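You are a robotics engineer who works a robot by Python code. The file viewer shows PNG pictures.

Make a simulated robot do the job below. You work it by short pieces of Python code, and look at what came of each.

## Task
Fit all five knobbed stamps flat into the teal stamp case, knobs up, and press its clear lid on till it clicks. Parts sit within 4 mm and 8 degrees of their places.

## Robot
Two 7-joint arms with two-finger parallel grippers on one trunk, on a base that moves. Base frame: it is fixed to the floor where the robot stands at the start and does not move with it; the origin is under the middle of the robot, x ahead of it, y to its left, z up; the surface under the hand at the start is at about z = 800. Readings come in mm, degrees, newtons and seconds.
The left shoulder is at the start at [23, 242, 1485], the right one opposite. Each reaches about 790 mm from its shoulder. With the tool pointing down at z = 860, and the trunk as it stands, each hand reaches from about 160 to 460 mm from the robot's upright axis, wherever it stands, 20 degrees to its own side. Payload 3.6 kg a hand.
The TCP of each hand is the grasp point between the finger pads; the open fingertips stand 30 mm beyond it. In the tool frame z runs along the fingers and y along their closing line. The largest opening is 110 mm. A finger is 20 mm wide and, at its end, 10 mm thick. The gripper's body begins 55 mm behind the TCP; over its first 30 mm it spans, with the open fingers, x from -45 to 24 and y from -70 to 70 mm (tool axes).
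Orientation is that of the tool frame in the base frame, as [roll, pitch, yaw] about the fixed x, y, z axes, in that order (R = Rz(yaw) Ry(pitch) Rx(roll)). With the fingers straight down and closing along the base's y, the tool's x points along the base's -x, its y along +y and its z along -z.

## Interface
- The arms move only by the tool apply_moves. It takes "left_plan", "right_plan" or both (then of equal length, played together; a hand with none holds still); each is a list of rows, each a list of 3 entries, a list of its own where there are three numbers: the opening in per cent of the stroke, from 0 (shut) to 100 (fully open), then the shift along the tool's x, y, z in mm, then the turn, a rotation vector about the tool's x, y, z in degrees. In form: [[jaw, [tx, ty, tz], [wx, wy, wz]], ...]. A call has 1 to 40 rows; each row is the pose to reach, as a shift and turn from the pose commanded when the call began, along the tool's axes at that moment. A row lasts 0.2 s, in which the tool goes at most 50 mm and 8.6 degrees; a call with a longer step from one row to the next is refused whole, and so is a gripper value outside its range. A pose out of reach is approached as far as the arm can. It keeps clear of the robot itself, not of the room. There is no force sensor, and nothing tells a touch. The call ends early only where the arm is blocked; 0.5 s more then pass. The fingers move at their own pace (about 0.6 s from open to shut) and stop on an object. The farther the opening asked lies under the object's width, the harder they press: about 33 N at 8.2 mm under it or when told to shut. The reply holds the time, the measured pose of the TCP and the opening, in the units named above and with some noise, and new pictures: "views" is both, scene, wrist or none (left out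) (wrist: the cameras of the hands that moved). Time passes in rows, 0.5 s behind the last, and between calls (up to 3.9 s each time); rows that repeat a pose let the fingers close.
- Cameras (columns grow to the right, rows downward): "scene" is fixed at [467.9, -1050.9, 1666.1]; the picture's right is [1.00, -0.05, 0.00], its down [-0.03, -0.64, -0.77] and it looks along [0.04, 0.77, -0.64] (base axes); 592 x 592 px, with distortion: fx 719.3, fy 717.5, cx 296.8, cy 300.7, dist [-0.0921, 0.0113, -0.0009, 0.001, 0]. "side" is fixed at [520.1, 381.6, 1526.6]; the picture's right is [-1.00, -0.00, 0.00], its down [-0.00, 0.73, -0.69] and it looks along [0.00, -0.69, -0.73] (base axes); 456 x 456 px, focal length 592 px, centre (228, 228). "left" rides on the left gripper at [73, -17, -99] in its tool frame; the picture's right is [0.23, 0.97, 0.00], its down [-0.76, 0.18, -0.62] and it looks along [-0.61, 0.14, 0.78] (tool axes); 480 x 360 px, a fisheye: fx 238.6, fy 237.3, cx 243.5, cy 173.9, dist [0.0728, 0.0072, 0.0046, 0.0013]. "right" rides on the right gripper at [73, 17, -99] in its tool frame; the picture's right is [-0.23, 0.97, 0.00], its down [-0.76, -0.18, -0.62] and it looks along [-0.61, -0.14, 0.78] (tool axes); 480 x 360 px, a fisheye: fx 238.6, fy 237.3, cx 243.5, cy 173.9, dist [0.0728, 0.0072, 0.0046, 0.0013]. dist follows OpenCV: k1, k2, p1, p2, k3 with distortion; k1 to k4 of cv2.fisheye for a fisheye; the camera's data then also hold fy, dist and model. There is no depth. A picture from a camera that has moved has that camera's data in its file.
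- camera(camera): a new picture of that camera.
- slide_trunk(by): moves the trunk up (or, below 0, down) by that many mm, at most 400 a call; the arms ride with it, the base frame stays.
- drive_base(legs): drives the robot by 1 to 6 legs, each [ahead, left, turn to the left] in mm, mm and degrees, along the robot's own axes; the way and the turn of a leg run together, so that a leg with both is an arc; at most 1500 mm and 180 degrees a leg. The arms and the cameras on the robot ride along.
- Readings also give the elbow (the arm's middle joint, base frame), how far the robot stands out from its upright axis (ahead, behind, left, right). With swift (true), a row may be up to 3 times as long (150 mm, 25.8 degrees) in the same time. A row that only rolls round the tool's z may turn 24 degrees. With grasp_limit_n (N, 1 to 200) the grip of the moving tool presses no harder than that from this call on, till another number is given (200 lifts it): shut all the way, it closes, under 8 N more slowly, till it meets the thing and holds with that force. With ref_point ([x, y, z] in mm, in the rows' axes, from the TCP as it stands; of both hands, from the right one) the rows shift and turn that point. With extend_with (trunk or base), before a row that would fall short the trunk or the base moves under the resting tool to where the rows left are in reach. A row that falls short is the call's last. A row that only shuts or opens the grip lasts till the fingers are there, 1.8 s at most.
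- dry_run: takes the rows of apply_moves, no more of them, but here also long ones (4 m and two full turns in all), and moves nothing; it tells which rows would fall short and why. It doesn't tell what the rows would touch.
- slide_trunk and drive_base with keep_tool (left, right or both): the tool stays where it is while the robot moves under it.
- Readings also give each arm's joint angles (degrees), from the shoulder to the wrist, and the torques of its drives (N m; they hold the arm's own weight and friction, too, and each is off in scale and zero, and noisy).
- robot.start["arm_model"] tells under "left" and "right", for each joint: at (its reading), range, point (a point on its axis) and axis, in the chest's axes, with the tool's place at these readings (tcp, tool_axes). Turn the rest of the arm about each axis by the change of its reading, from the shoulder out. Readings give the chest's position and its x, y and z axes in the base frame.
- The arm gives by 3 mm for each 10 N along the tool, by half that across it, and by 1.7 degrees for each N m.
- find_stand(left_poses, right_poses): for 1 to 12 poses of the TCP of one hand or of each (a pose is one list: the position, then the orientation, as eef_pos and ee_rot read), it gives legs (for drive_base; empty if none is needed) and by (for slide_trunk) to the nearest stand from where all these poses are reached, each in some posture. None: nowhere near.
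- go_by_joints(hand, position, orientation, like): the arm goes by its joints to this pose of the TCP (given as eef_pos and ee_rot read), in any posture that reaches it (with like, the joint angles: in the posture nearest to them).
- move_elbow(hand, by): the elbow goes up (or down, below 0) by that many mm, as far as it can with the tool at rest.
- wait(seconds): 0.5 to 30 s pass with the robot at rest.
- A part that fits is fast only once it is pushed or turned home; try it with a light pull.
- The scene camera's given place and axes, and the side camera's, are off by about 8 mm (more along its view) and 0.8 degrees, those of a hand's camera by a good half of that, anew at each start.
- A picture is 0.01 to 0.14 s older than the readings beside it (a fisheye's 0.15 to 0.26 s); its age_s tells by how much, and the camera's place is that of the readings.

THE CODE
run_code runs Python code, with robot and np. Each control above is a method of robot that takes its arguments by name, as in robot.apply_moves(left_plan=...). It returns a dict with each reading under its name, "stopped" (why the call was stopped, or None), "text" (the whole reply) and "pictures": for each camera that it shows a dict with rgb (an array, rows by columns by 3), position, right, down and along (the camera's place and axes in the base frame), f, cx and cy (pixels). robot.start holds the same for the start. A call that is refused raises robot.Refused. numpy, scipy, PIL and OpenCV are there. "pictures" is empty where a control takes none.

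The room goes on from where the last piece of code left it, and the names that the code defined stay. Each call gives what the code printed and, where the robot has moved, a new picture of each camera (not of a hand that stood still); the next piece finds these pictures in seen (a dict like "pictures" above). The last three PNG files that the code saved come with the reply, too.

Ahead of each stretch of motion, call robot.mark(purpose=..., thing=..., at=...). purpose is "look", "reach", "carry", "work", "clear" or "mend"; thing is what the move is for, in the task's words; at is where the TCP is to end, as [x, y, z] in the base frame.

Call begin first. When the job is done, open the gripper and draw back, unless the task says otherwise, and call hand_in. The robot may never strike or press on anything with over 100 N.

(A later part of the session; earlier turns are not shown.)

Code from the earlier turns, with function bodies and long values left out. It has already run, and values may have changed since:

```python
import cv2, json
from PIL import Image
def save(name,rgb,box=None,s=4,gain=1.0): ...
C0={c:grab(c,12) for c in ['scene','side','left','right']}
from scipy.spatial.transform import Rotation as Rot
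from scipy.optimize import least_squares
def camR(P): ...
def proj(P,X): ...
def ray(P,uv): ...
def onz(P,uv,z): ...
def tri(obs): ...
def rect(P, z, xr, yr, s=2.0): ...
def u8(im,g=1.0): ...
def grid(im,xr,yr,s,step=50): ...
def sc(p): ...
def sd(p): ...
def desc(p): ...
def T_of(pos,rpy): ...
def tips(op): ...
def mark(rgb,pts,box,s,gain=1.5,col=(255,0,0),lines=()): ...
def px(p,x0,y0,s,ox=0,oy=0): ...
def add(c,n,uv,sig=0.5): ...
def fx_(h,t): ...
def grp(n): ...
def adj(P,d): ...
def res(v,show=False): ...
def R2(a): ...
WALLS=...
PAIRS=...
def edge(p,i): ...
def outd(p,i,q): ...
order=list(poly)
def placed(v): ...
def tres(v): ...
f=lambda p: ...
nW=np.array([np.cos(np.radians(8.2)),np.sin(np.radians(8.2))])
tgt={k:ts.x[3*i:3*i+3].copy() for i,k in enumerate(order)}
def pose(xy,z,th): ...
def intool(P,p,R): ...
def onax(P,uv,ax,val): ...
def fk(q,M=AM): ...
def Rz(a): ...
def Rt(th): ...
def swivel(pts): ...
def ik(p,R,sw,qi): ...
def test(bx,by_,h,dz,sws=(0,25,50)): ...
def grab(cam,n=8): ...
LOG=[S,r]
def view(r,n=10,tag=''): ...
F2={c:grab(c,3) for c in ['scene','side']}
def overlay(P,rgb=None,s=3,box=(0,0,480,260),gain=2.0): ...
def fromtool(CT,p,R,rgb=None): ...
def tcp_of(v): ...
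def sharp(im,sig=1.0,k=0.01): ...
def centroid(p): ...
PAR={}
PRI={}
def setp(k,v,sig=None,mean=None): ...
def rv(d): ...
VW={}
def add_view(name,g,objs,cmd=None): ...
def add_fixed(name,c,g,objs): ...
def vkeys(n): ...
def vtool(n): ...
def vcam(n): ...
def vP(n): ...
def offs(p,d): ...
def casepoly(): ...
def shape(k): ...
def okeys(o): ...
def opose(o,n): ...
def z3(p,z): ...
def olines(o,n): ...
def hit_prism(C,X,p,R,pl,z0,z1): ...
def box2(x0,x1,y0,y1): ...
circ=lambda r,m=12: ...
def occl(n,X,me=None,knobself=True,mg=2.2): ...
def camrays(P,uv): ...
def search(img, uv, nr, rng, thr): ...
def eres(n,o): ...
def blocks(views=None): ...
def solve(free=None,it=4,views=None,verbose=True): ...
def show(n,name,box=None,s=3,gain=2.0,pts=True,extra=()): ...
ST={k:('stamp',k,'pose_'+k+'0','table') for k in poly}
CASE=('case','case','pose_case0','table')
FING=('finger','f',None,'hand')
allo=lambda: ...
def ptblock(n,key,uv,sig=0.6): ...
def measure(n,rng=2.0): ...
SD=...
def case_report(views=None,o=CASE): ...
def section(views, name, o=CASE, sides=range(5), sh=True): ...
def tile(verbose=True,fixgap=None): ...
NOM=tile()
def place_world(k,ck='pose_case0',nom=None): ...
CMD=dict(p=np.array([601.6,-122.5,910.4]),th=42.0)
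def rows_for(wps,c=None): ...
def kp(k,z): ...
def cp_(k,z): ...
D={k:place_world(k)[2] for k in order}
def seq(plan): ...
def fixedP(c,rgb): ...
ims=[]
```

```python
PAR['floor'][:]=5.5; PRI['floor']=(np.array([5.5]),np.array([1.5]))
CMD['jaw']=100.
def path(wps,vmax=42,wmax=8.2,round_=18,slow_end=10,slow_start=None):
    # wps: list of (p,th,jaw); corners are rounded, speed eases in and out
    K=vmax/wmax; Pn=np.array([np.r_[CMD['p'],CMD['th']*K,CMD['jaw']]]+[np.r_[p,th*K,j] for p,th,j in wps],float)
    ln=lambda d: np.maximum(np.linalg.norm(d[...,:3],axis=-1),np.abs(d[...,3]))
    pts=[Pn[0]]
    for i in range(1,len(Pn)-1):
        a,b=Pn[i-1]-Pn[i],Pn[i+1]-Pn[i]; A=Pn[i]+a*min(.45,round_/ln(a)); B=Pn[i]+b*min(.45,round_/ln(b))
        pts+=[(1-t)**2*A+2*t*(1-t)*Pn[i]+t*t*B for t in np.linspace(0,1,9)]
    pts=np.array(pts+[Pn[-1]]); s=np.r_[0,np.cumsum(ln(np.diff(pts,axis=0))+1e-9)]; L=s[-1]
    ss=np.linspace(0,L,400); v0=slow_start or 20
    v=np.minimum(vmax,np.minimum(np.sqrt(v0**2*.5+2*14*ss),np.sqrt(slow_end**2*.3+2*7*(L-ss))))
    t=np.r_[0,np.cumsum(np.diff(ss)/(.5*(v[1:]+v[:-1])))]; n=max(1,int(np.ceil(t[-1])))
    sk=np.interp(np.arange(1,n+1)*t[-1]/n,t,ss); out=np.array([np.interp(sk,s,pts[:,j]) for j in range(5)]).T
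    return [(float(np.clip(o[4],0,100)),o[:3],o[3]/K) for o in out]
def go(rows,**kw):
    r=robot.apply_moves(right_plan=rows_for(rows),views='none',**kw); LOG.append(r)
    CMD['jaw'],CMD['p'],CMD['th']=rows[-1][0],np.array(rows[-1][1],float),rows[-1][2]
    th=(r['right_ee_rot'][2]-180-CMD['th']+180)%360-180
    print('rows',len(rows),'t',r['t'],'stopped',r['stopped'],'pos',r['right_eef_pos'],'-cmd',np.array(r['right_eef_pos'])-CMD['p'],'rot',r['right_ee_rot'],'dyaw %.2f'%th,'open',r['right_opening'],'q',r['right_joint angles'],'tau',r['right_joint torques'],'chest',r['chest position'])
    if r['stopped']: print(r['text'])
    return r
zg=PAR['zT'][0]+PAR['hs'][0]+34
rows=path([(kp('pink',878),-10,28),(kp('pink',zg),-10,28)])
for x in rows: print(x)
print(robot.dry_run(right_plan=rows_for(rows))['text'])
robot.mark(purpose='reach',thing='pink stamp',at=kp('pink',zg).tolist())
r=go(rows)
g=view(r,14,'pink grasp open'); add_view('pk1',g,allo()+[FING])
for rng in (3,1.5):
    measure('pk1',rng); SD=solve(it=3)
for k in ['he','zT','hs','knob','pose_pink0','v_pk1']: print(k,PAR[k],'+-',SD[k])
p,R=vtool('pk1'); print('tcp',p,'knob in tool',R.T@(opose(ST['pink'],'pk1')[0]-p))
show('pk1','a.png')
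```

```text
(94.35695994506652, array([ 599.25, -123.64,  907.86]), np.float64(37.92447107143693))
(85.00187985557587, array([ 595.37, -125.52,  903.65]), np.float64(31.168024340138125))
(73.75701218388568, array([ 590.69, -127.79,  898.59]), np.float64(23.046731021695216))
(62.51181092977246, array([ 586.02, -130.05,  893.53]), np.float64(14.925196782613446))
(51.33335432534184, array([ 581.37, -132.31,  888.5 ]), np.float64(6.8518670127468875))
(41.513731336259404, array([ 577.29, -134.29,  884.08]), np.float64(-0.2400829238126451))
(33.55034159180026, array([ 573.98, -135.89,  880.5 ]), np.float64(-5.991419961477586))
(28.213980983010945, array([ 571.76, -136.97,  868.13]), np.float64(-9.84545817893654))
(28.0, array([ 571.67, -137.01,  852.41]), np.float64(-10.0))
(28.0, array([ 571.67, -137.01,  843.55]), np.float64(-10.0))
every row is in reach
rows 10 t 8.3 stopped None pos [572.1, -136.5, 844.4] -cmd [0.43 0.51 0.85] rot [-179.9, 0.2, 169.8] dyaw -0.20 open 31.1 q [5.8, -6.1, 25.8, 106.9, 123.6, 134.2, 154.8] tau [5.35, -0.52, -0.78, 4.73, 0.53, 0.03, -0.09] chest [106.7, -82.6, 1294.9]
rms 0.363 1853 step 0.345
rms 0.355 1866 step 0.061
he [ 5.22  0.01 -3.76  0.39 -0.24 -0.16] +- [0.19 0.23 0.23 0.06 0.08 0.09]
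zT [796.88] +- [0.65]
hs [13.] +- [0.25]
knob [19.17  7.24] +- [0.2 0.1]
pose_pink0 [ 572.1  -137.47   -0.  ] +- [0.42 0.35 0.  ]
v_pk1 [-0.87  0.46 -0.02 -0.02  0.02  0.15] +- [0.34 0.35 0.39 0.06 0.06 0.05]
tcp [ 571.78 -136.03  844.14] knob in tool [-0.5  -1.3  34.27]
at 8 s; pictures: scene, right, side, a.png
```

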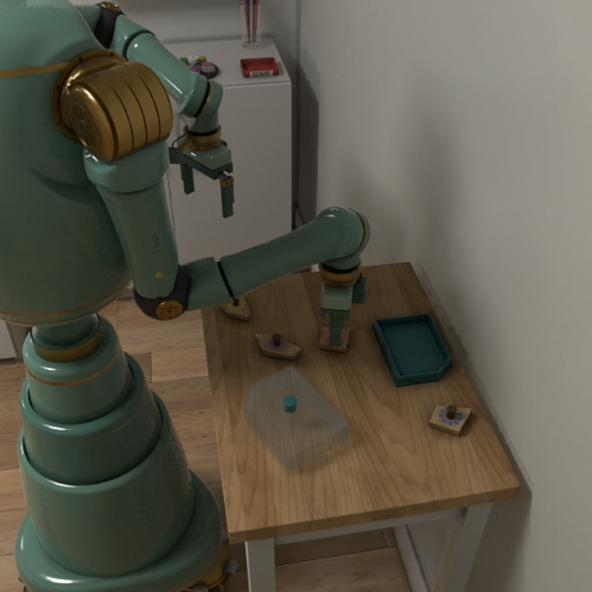

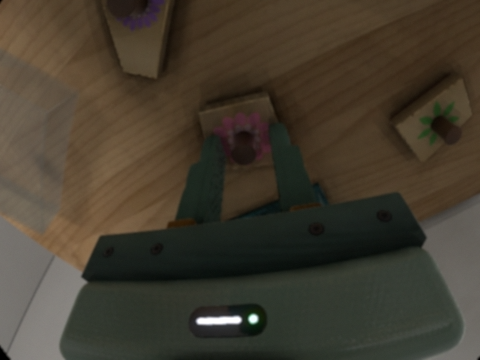

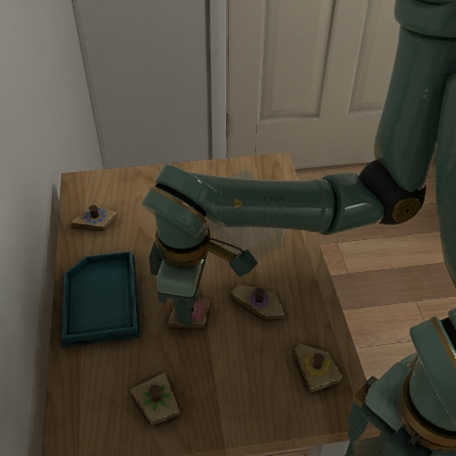

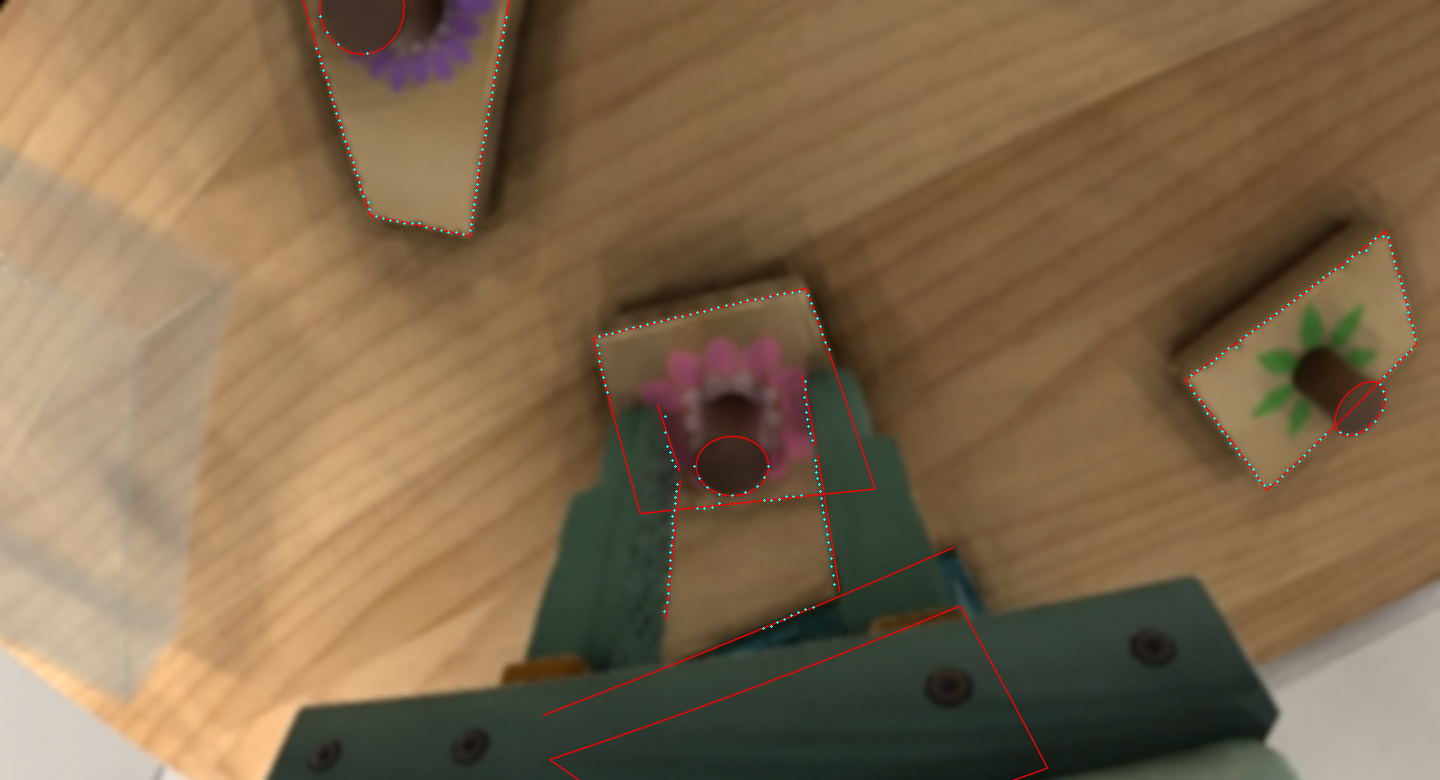

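```python
HO={}
def grip(k,vn,limit=None):
    p,R=vtool(vn); po,Ro=opose(ST[k],vn); Rr=R@np.diag([-1.,1,-1]); t=Rr.T@(po-p); a=Rot.from_matrix(Rr.T@Ro).as_euler('xyz',degrees=True)
    r=go([(0,CMD['p'],CMD['th'])])
    setp('held_'+k,[t[0],0,t[2],a[2],0,0],[1.5,1.0,0.5,3,1,1]); HO[k]=('stamp',k,'held_'+k,'hand'); print('held0',PAR['held_'+k],'was y',t[1]); return r
robot.mark(purpose='reach',thing='pink stamp',at=CMD['p'].tolist())
r=grip('pink','pk1'); ST.pop('pink')
def hand_for(k,goal):
    # TCP xy and yaw that put the held stamp at goal (x,y,angle)
    h=PAR['held_'+k]; th=goal[2]-h[3]; th=CMD['th']+((th-CMD['th']+180)%360-180); return goal[:2]-R2(th)@h[:2],th
xy,th=hand_for('pink',place_world('pink')); print(xy,th)
p0=CMD['p'].copy()
rows=path([(p0+[0,0,34],CMD['th'],0),(np.r_[xy,877],th,0),(np.r_[xy,868],th,0)])
print(robot.dry_run(right_plan=rows_for(rows))['text'])
assert 8<r['right_opening']<16
robot.mark(purpose='carry',thing='pink stamp',at=[*xy,868])
r=go(rows)
g=view(r,16,'pink hover'); add_view('pk2',g,allo()+[HO['pink']])
for rng in (3,1.5):
    measure('pk2',rng); SD=solve(free=['v_pk2','held_pink'],views=['pk2'],it=3)
for k in ['held_pink','v_pk2']: print(k,PAR[k],'+-',SD[k])
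show('pk2','a.png',(60,0,420,240),4,2.4)
```

```text
rows 1 t 9.0 stopped stopped in row 1 (right hand): the arm was blocked; the commanded pose is now the measured one pos [571.6, -136.2, 844.4] -cmd [-0.07  0.81  0.85] rot [-179.8, 0.2, 169.8] dyaw -0.20 open 16.5 q [5.7, -6.2, 25.7, 107.1, 123.3, 134.3, 154.7] tau [7.92, 0.87, -0.48, 5.93, 0.09, 0.0, -0.01] chest [107.1, -82.3, 1294.8]
t: 9.0
left_eef_pos: [339.8, 142.6, 944.9]
left_ee_rot: [-180.0, -0.2, -138.0]
left_opening: 109.8
left_joint angles: [77.2, 15.1, -101.8, 105.1, 98.5, -94.8, 122.2]
left_joint torques: [12.9, -0.74, 4.87, 3.03, -0.07, 0.0, 0.21]
left_elbow: [140.5, 345.1, 1200.2]
right_eef_pos: [571.6, -136.2, 844.4]
right_ee_rot: [-179.8, 0.2, 169.8]
right_opening: 16.5
right_joint angles: [5.7, -6.2, 25.7, 107.1, 123.3, 134.3, 154.7]
right_joint torques: [7.92, 0.87, -0.48, 5.93, 0.09, 0.0, -0.01]
right_elbow: [296.1, -207.8, 981.3]
right joints allow a turn about the tool's z of: [0.0, -360.0]
trunk travel left (down, up): [-408.0, 355.0]
robot x, y, heading: [92.6, -105.4, 41.7]
stands out: [418.0, 310.0, 353.0, 403.0]
chest position: [107.1, -82.3, 1294.8]
chest axes: [[0.7422, 0.6666, -0.0684], [-0.6682, 0.744, 0.0], [0.0509, 0.0457, 0.9977]]
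stopped in row 1 (right hand): the arm was blocked; the commanded pose is now the measured one
held0 [  0.5    0.   -34.27  10.09   0.     0.  ] was y -1.3023503588664547
[ 722.93 -118.37] 103.40648798939401
every row is in reach
Traceback (most recent call last):
  File "code20", line 16, in <module>
    assert 8<r['right_opening']<16
           ^^^^^^^^^^^^^^^^^^^^^^^
AssertionError
at 9 s; pictures: scene, right, side
```

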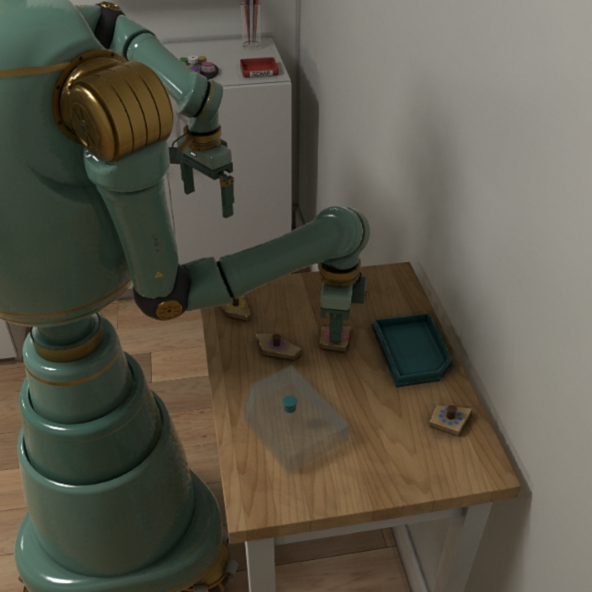

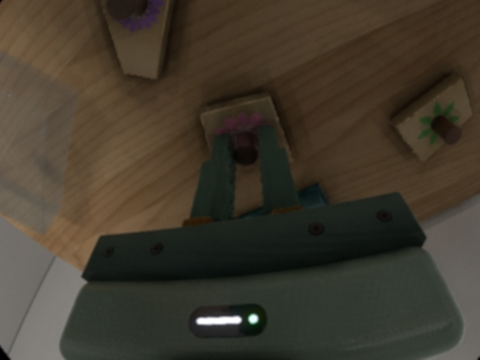

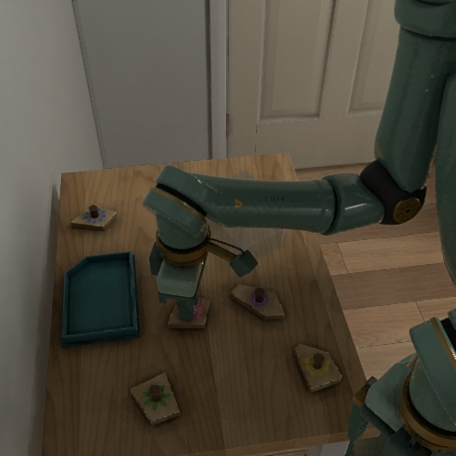

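```python
g=view(r,16,'pink closed'); add_view('pk1b',g,allo()+[HO['pink'],FING])
PRI['held_pink']=(PRI['held_pink'][0],np.array([3,3,2,5,5,5.]))
for rng in (4,2.5,1.5):
    measure('pk1b',rng); SD=solve(free=['v_pk1b','held_pink'],views=['pk1b'],it=3)
for k in ['held_pink','v_pk1b']: print(k,PAR[k],'+-',SD[k])
print(vtool('pk1')[0],vtool('pk1b')[0],opose(HO['pink'],'pk1b'))
show('pk1b','a.png',(160,60,340,230),7,2.6)
Image.fromarray(np.hstack([mark(sharp(VW[n]['rgb'],1,.01),[],(180,70,320,230),5,3.2) for n in ['pk1','pk1b']])).save('b.png')
F3={c:grab(c,4) for c in ['scene','side']}
Image.fromarray(np.hstack([mark(F3['scene']['rgb'],[],(300,290,370,370),9,2.2),mark(F3['side']['rgb'],[],(155,265,225,345),9,2.6)])).save('c.png')
```

```text
rms 0.466 255 step 0.294
rms 0.424 249 step 0.013
rms 0.388 240 step 0.006
held_pink [  0.83  -0.06 -33.51  10.58  -0.67  -0.16] +- [0.28 0.15 1.25 0.59 1.65 2.98]
v_pk1b [-0.86  0.32 -0.06  0.04 -0.02 -0.05] +- [0.08 0.1  0.12 0.06 0.06 0.03]
[ 571.78 -136.03  844.14] [ 571.3  -135.85  844.14] (array([ 572.19, -136.16,  810.64]), array([[ 1.  , -0.01, -0.  ],
       [ 0.01,  1.  ,  0.02],
       [ 0.  , -0.02,  1.  ]]))
at 9 s; pictures: a.png, b.png, c.png
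```

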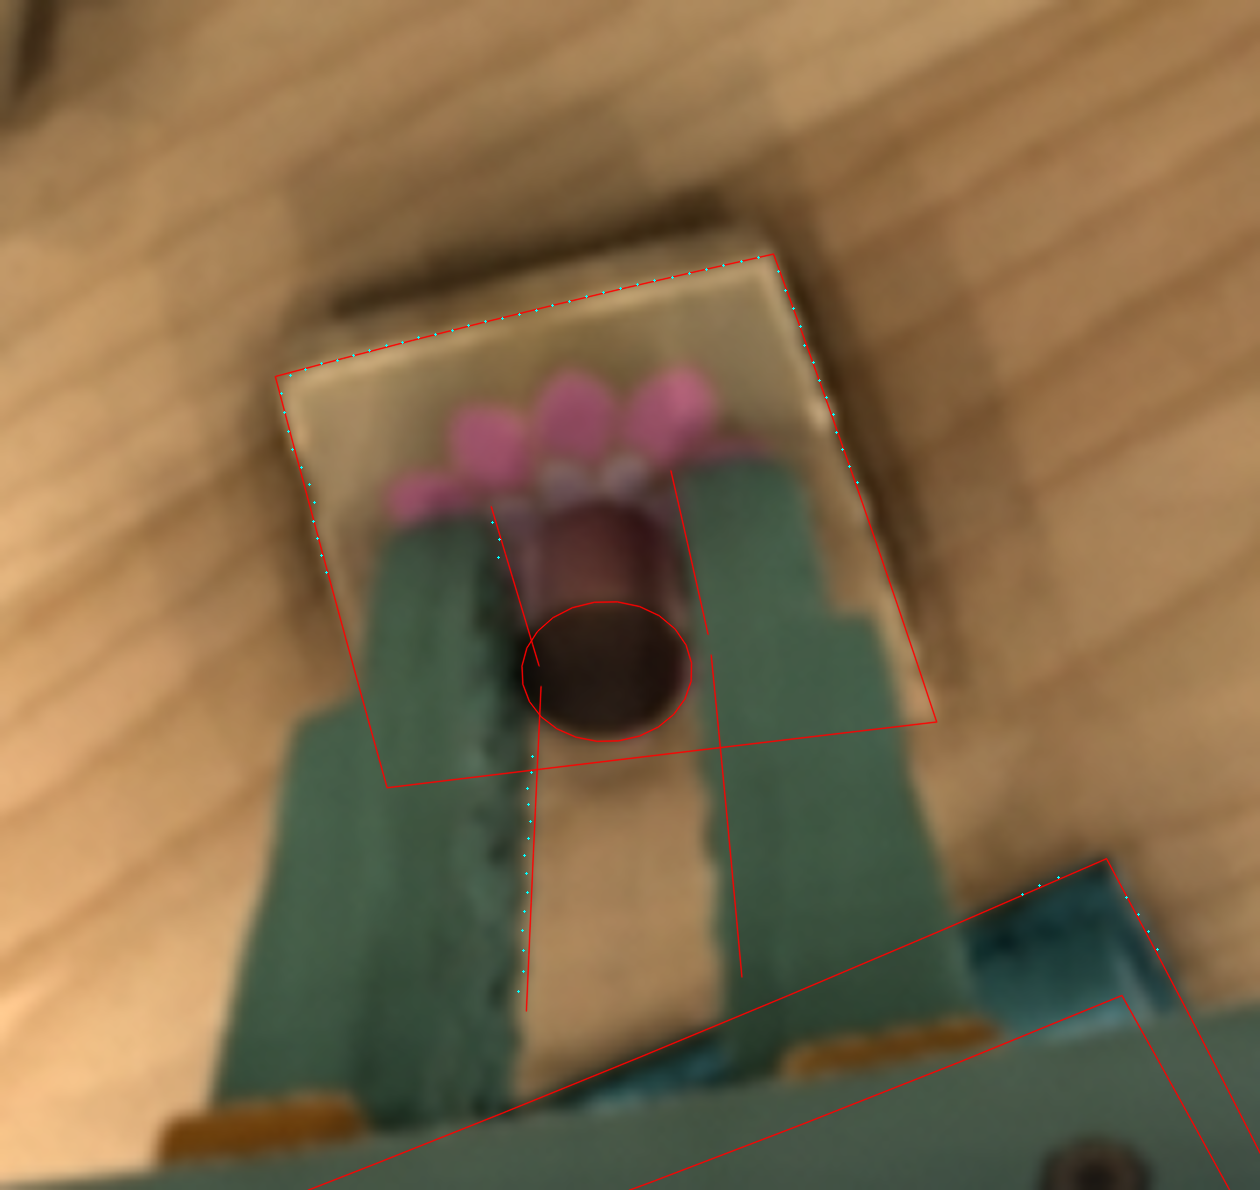

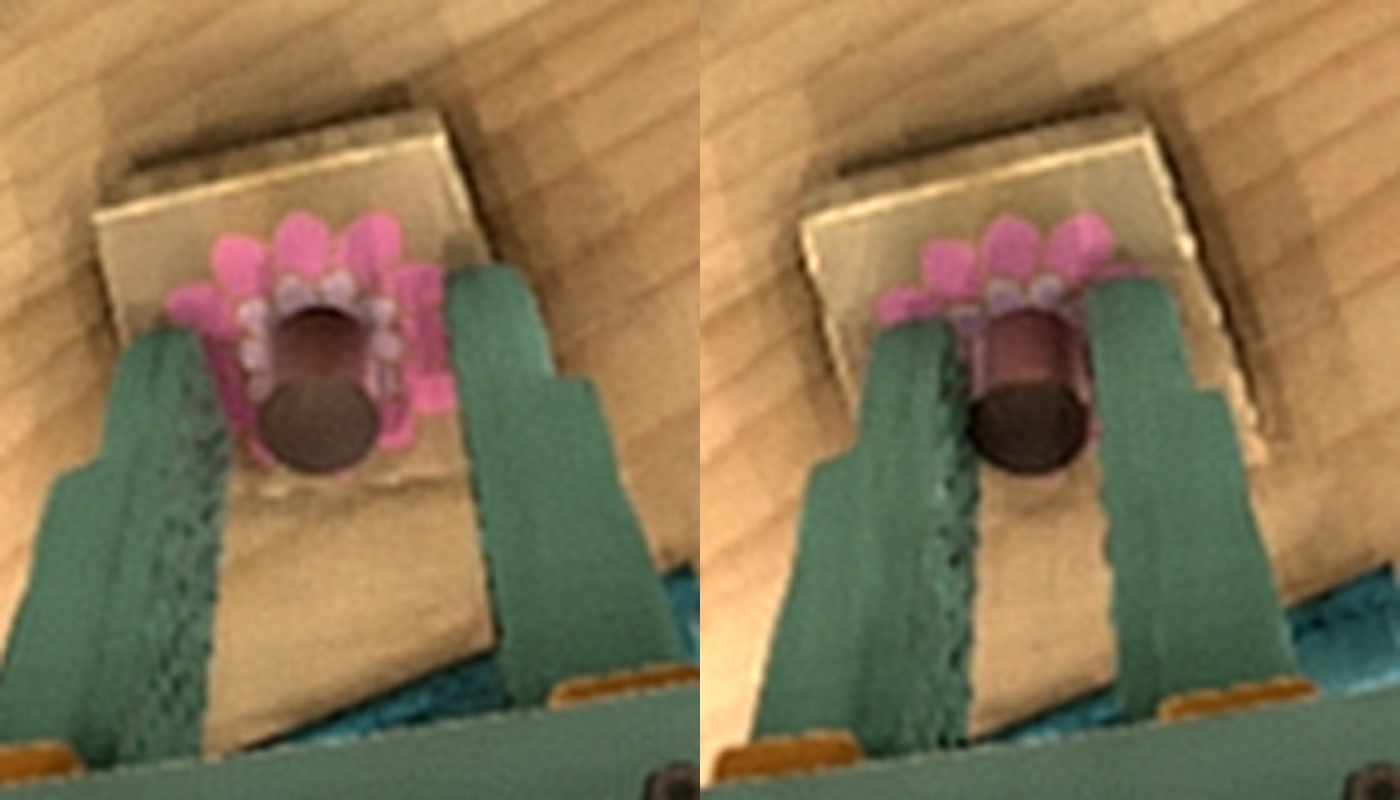

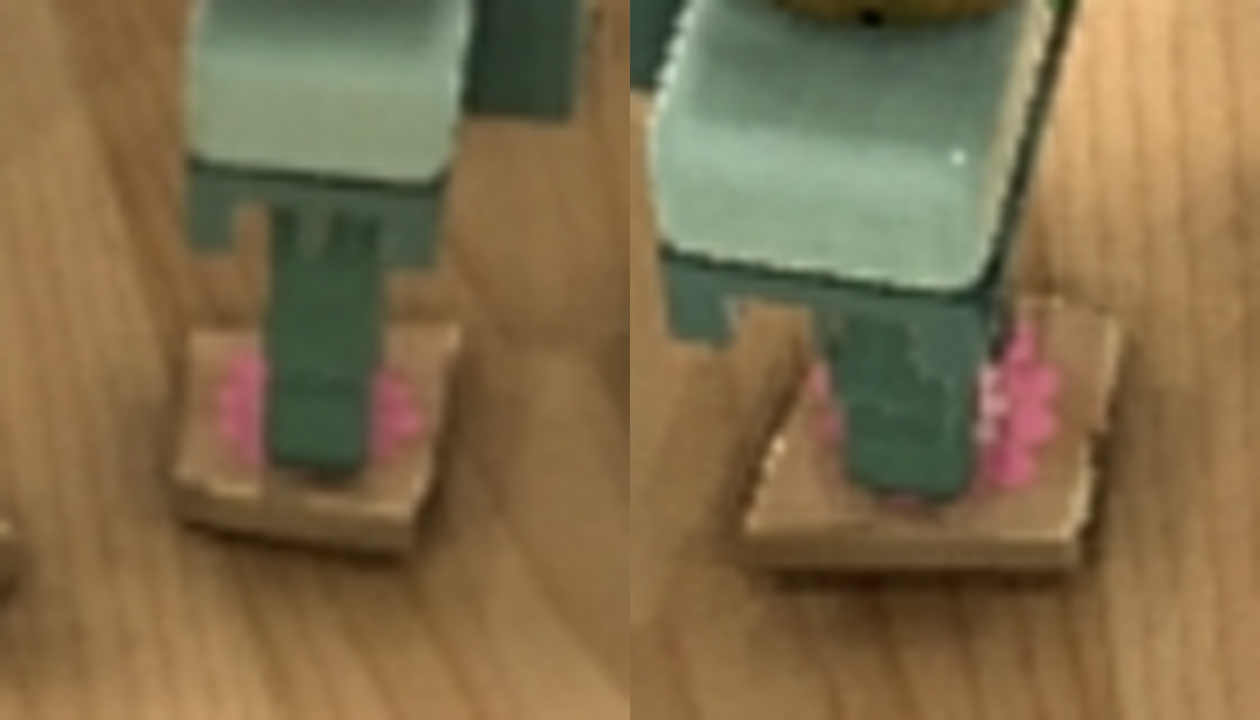

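```python
CMD['p'],CMD['R']=vtool('pk1b'); CMD['th']=Rot.from_matrix(CMD['R']@np.diag([-1.,1,-1])).as_euler('xyz',degrees=True)[2]; print(CMD)
def rows_for(wps,c=None):
    c=c or CMD; R0=c['R']; rows=[]
    for jaw,p,th in wps:
        w=Rot.from_matrix(R0.T@Rt(th)).as_rotvec(degrees=True)
        rows.append([float(jaw),[float(x) for x in R0.T@(np.asarray(p,float)-c['p'])],[float(x) for x in w]])
    return rows
def go(rows,raw=None,**kw):
    r=robot.apply_moves(right_plan=raw or rows_for(rows),views='none',**kw); LOG.append(r)
    CMD['jaw']=rows[-1][0]
    if raw is None: CMD['p'],CMD['th']=np.array(rows[-1][1],float),rows[-1][2]; CMD['R']=Rt(CMD['th'])
    th=(r['right_ee_rot'][2]-180-CMD['th']+180)%360-180
    print('rows',len(rows),'t',r['t'],'stopped',r['stopped'],'pos',r['right_eef_pos'],'-cmd',np.array(r['right_eef_pos'])-CMD['p'],'rot',r['right_ee_rot'],'dyaw %.2f'%th,'open',r['right_opening'],'q',r['right_joint angles'],'tau',r['right_joint torques'],'chest',r['chest position'])
    if r['stopped']:
        CMD['p'],CMD['R']=T_of(r['right_eef_pos'],r['right_ee_rot']); CMD['th']+=th; print('!!! command reset')
    return r
def jaws(j,**kw): return go([(j,CMD['p'],CMD['th'])],raw=[[float(j),[0.,0.,0.],[0.,0.,0.]]],**kw)
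robot.mark(purpose='reach',thing='pink stamp',at=CMD['p'].tolist())
r=jaws(0,grasp_limit_n=20)
```

```text
{'p': array([ 571.3 , -135.85,  844.14]), 'th': np.float64(-10.279342474636298), 'jaw': 0, 'R': array([[-0.98,  0.18,  0.  ],
       [ 0.18,  0.98, -0.  ],
       [-0.  , -0.  , -1.  ]])}
rows 1 t 9.5 stopped None pos [571.8, -136.0, 844.5] -cmd [ 0.5  -0.15  0.36] rot [-179.8, 0.2, 169.8] dyaw 0.08 open 13.9 q [5.8, -6.2, 25.7, 107.0, 123.2, 134.4, 154.6] tau [7.8, 1.63, -0.72, 5.76, 0.0, 0.04, -0.01] chest [107.1, -82.4, 1294.9]
at 10 s; pictures: scene, side
```

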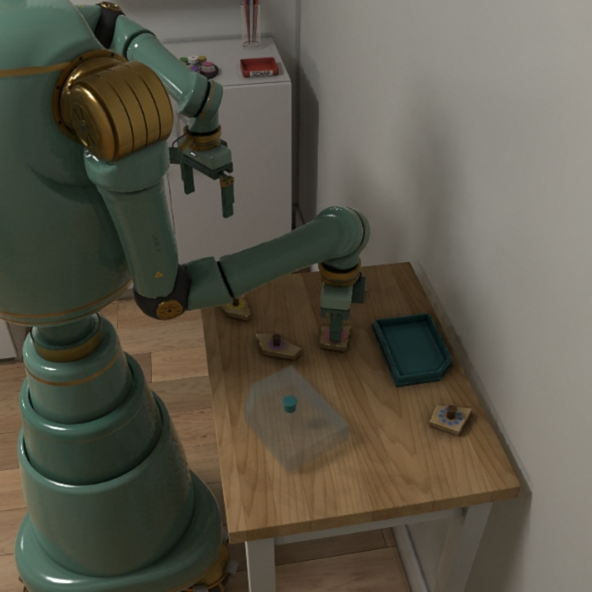

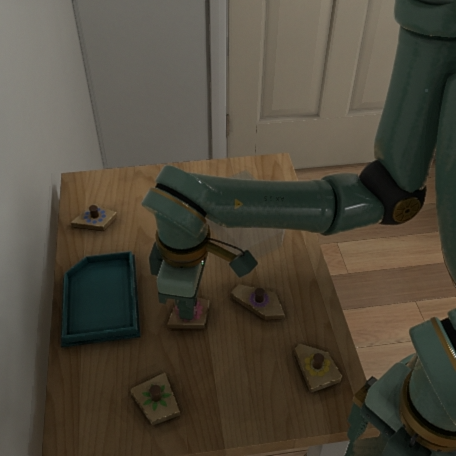

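```python
VW.pop('pk1b'); PAR.pop('v_pk1b'); PRI.pop('v_pk1b')
setp('held_pink',[0.5,0,-34.3,10.3,0,0],[1.5,0.7,0.5,3,1,1])
g=view(r,12,'pink gripped'); add_view('pk1c',g,allo()+[HO['pink']])
for rng in (2.5,1.5):
    measure('pk1c',rng); SD=solve(free=['v_pk1c','held_pink'],views=['pk1c'],it=3)
print(PAR['held_pink'],SD['held_pink'],vtool('pk1c')[0])
xy,th=hand_for('pink',place_world('pink')); print(xy,th)
p0=CMD['p'].copy()
rows=path([(p0+[0,0,34],CMD['th'],0),(np.r_[xy,877],th,0),(np.r_[xy,868],th,0)])
d=robot.dry_run(right_plan=rows_for(rows))['text']; print(d); assert 'every row' in d
robot.mark(purpose='carry',thing='pink stamp',at=[*xy,868])
r=go(rows)
setp('held_pink2',PAR['held_pink'],[1.5,0.7,0.5,3,1,1])
g=view(r,16,'pink hover'); add_view('pk2',g,allo()+[HO['pink']])
for rng in (3,1.5):
    measure('pk2',rng); SD=solve(free=['v_pk2','held_pink'],views=['pk2'],it=3)
for k in ['held_pink','v_pk2']: print(k,PAR[k],'+-',SD[k])
show('pk2','a.png',(60,0,420,240),4,2.4)
```

```text
rms 0.333 228 step 0.047
rms 0.329 231 step 0.002
[  0.87   0.07 -33.91  11.14  -0.04   0.44] [0.18 0.07 0.39 0.23 0.68 0.88] [ 571.37 -135.5   844.24]
[ 723.07 -118.73] 102.35888449372338
every row is in reach
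rows 18 t 13.6 stopped None pos [724.7, -119.2, 868.5] -cmd [ 1.63 -0.47  0.5 ] rot [-180.0, 0.3, -77.7] dyaw -0.06 open 13.9 q [28.0, 15.1, 17.7, 73.6, 141.7, 126.2, 53.8] tau [12.49, 5.01, 0.97, 6.76, -0.02, 0.02, 0.06] chest [107.4, -83.6, 1294.1]
rms 0.339 166 step 0.129
rms 0.282 170 step 0.007
held_pink [  0.85  -0.2  -34.08   7.62  -0.06   0.07] +- [0.19 0.11 0.39 0.42 0.83 0.89]
v_pk2 [ 1.83 -1.42  0.31 -0.03 -0.05  0.11] +- [0.13 0.19 0.14 0.07 0.07 0.06]
at 14 s; pictures: scene, right, side, a.png
```

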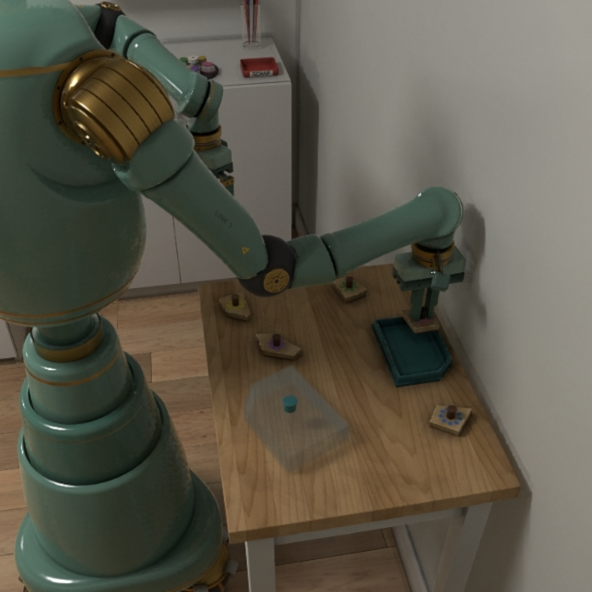

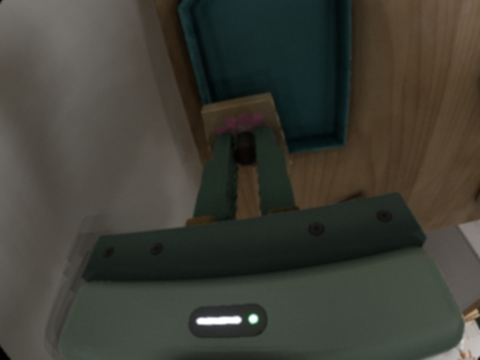

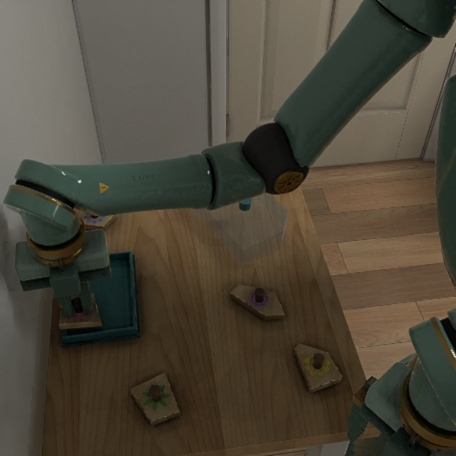

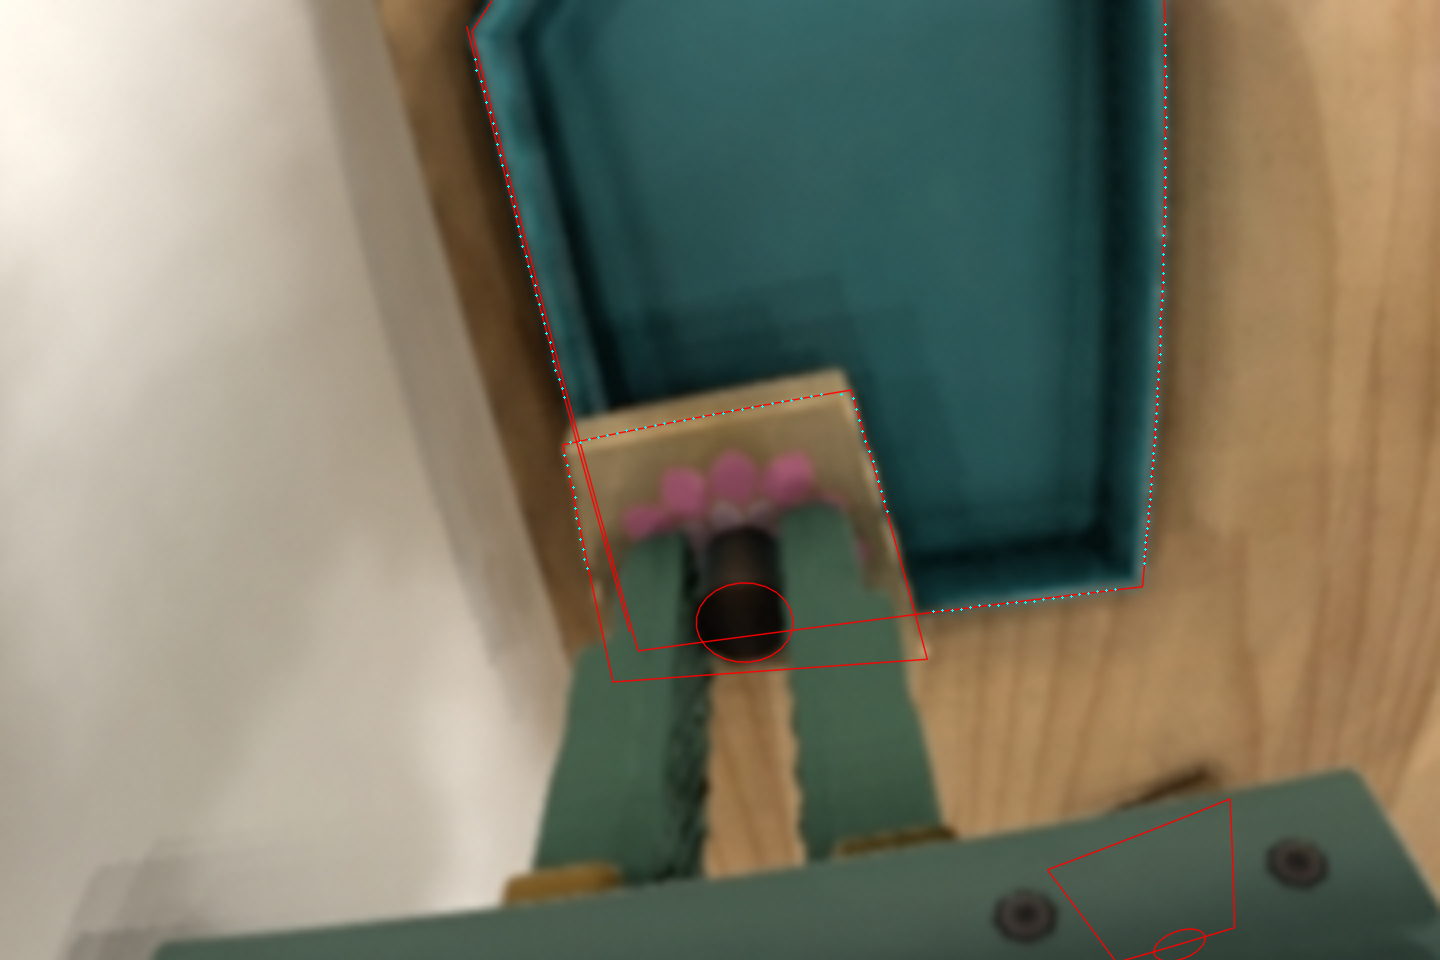

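```python
def rehold(k,n,tag):
    old=HO[k]; key='held_'+k+tag; setp(key,PAR[old[2]],[1.5,0.7,0.5,4,1,1]); o=('stamp',k,key,'hand')
    VW[n]['objs']=[o if (x[0]=='stamp' and x[1]==k) else x for x in VW[n]['objs']]; return o
PAR.pop('held_pink2'); PRI.pop('held_pink2')
rehold('pink','pk1c','_a')
for n in ['pk1c','pk2']: measure(n,3)
solve(it=2)
for n in VW: measure(n,1.5)
SD=solve(it=3)
for k in ['he','zT','hs','knob','pose_case0','case','held_pink_a','held_pink','v_pk1','v_pk1c','v_pk2']: print(k,PAR[k],'+-',SD[k])
case_report()
NOM=tile()
Image.fromarray(np.hstack([mark(sharp(VW[n]['rgb'],1,.01),[],(180,70,320,230),5,3.4) for n in ['pk1c','pk2']])).save('b.png')
section(['pk2','h2'],'a.png')
```

```text
rms 0.351 2246 step 0.499
rms 0.347 2270 step 0.02
he [ 5.29 -0.21 -3.71  0.35 -0.23 -0.24] +- [0.17 0.21 0.22 0.05 0.07 0.08]
zT [797.44] +- [0.49]
hs [12.91] +- [0.22]
knob [19.12  7.23] +- [0.19 0.1 ]
pose_case0 [ 707.65 -166.49    8.93] +- [0.37 0.33 0.1 ]
case [51.41 73.27 32.09 29.61  3.94 18.31  4.39] +- [0.3  0.31 0.61 0.65 0.32 0.41 0.92]
held_pink_a [  0.7    0.03 -33.82  11.01  -0.3    0.3 ] +- [0.27 0.16 0.41 0.32 0.77 0.91]
held_pink [  0.67  -0.19 -34.07   7.66  -0.13   0.09] +- [0.27 0.18 0.41 0.45 0.86 0.91]
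v_pk1 [-0.98  0.4   0.23 -0.03  0.04  0.16] +- [0.26 0.27 0.3  0.06 0.06 0.05]
v_pk1c [-0.81  0.6  -0.14  0.02 -0.02 -0.04] +- [0.27 0.28 0.3  0.06 0.06 0.05]
v_pk2 [ 0.91 -0.71  0.08 -0.01 -0.03  0.06] +- [0.39 0.36 0.37 0.07 0.07 0.06]
scene0 {2: 0.05, 3: 0.07, 10: -0.07, 11: 0.13, 14: 0.04}
side0 {0: 0.01, 1: -0.07, 7: -0.04, 13: -0.01, 14: 0.05}
h0 {10: 0.13, 14: -0.18}
h1 {1: -0.06, 2: 0.22, 5: 0.26, 8: -0.1, 14: -0.07}
h2 {0: -0.1, 1: 0.01, 2: -0.05, 8: 0.03, 14: 0.03}
pk1 {14: -0.07}
pk1c {13: 0.06, 14: 0.27}
pk2 {3: 0.08, 4: -0.01, 7: -0.03}
wall inset 3.90+-0.15 gap 0.38+-0.23 rms 0.12
[-0.19  0.14  0.2  -0.26 -0.04 -0.13 -0.08  0.18  0.   -0.11  0.09  0.1   0.03 -0.07 -0.09  0.06 -0.02  0.2   0.09 -0.08  0.21 -0.12 -0.12  0.22
  0.11 -0.06 -0.06  0.12 -0.03 -0.1  -0.1  -0.03  0.15 -0.17 -0.17  0.17  0.01 -0.01 -0.01  0.01  0.07 -0.09 -0.09  0.08]
yellow [ 27.32  -9.71 -14.62]
green [-25.59  39.   -22.4 ]
pink [ 21.48  45.66 105.2 ]
purple [  -6.26  -51.38 -140.23]
blue [ -23.89  -13.1  -145.85]
at 14 s; pictures: b.png, a.png
```

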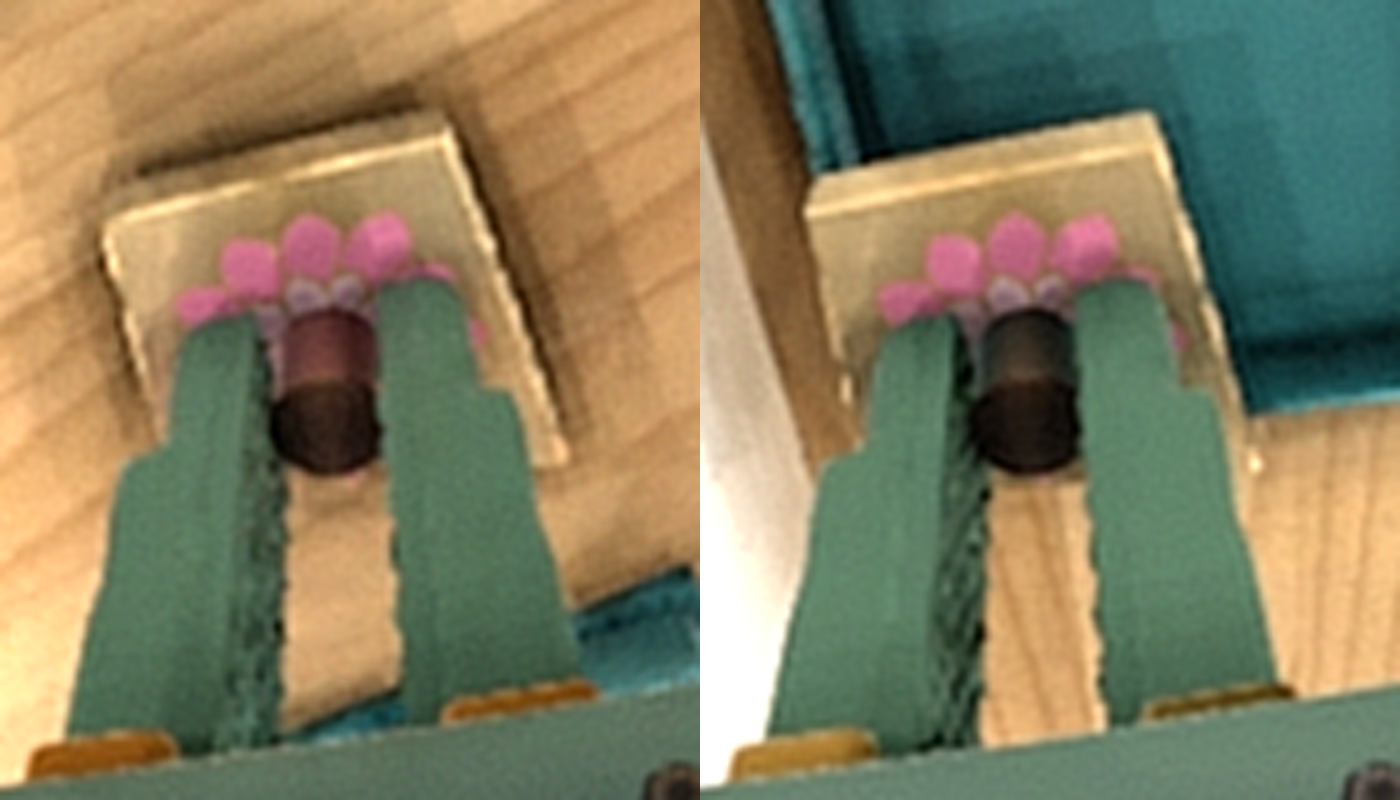

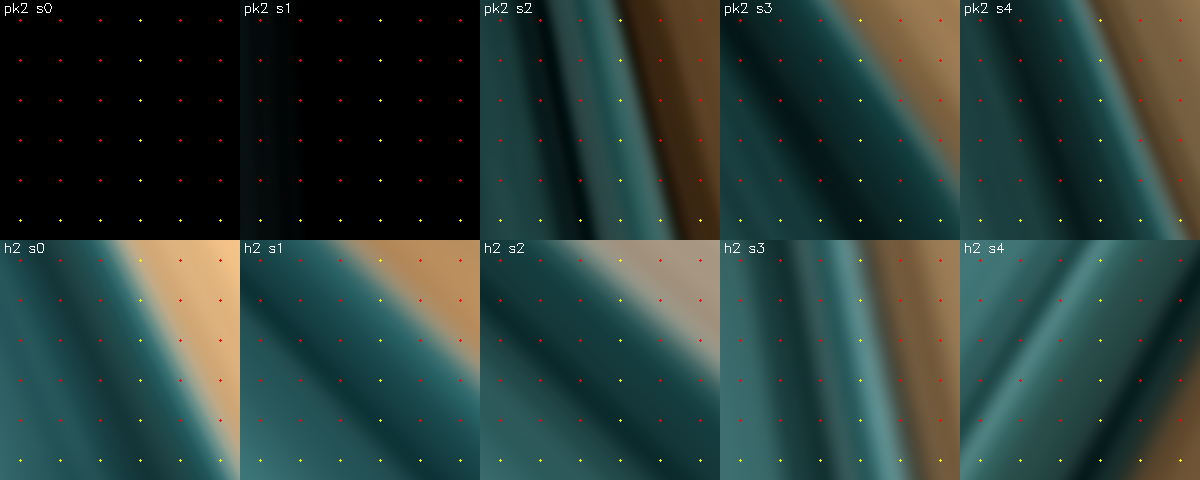

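```python
CK='pose_case0'
def held_world(k,n):
    p,R=opose(HO[k],n); e=Rot.from_matrix(R).as_euler('xyz',degrees=True); return p,e
def wrap(a): return (a+180)%360-180
def aim(k,n,goal):
    # command that brings the held stamp to goal, from what view n shows
    p,e=held_world(k,n); pt,_=vtool(n); da=wrap(goal[2]-e[2]); off=p[:2]-pt[:2]
    xy=goal[:2]-R2(da)@off; d=xy-pt[:2]
    print(k,'at',p,'tilt',e[:2],'err',p[:2]-goal[:2],'ang err %.2f'%-da,'bottom over table %.1f'%(p[2]-PAR['hs'][0]-PAR['zT'][0]),'tcp-cmd',pt-CMD['p'])
    return CMD['p'][:2]+d,CMD['th']+da,CMD['p'][2]-(p[2]-PAR['hs'][0]-PAR['zT'][0])   # last: cmd z with stamp's bottom at table level
goal=place_world('pink'); xy,th,z0=aim('pink','pk2',goal); print(xy,th,z0)
rows=path([(np.r_[xy,z0+18.5],th,0)])
robot.mark(purpose='carry',thing='pink stamp',at=[*xy,z0+6])
r=go(rows)
def look(name,k=None,nimg=14,extra_free=(),objs=None,full=False):
    g=view(LOG[-1],nimg,name); add_view(name,g,(objs or allo())+([HO[k]] if k else []))
    if LASTV and not LOG[-1]['stopped']:
        pass
    fr=['v_'+name]+list(extra_free)
    if k: HO[k]=rehold(k,name,'_'+name); fr.append(HO[k][2])
    for rng in (3,1.5):
        measure(name,rng); SD=solve(free=fr,views=[name],it=3,verbose=rng<2)
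    for kk in fr: print(kk,PAR[kk],'+-',SD[kk])
LASTV=None
look('pk3','pink')
xy,th,z0=aim('pink','pk3',goal)
show('pk3','a.png',(60,0,420,240),4,2.4)
```

```text
pink at [ 725.4  -119.    834.62] tilt [-0.18 -0.1 ] err [ 3.62 -0.95] ang err -4.12 bottom over table 24.3 tcp-cmd [ 2.29 -1.1   0.69]
[ 719.5  -117.78] 106.48059608284969 843.7250661131226
rows 2 t 14.4 stopped None pos [721.1, -118.0, 862.4] -cmd [ 1.6  -0.22  0.17] rot [179.9, 0.1, -73.4] dyaw 0.12 open 13.9 q [27.2, 15.0, 17.2, 73.6, 142.8, 125.1, 50.8] tau [12.92, 5.12, 1.07, 6.44, -0.04, 0.02, 0.04] chest [107.5, -83.5, 1294.1]
rms 0.248 177 step 0.0
v_pk3 [ 0.47 -1.19  0.44 -0.03 -0.02  0.05] +- [0.12 0.18 0.13 0.07 0.07 0.05]
held_pink_pk3 [  0.74  -0.14 -34.01   7.85  -0.14   0.11] +- [0.18 0.1  0.39 0.37 0.81 0.88]
pink at [ 721.38 -118.63  828.51] tilt [-0.08 -0.  ] err [-0.39 -0.58] ang err 0.37 bottom over table 18.2 tcp-cmd [ 2.01 -1.66  0.3 ]
at 14 s; pictures: scene, right, side, a.png
```

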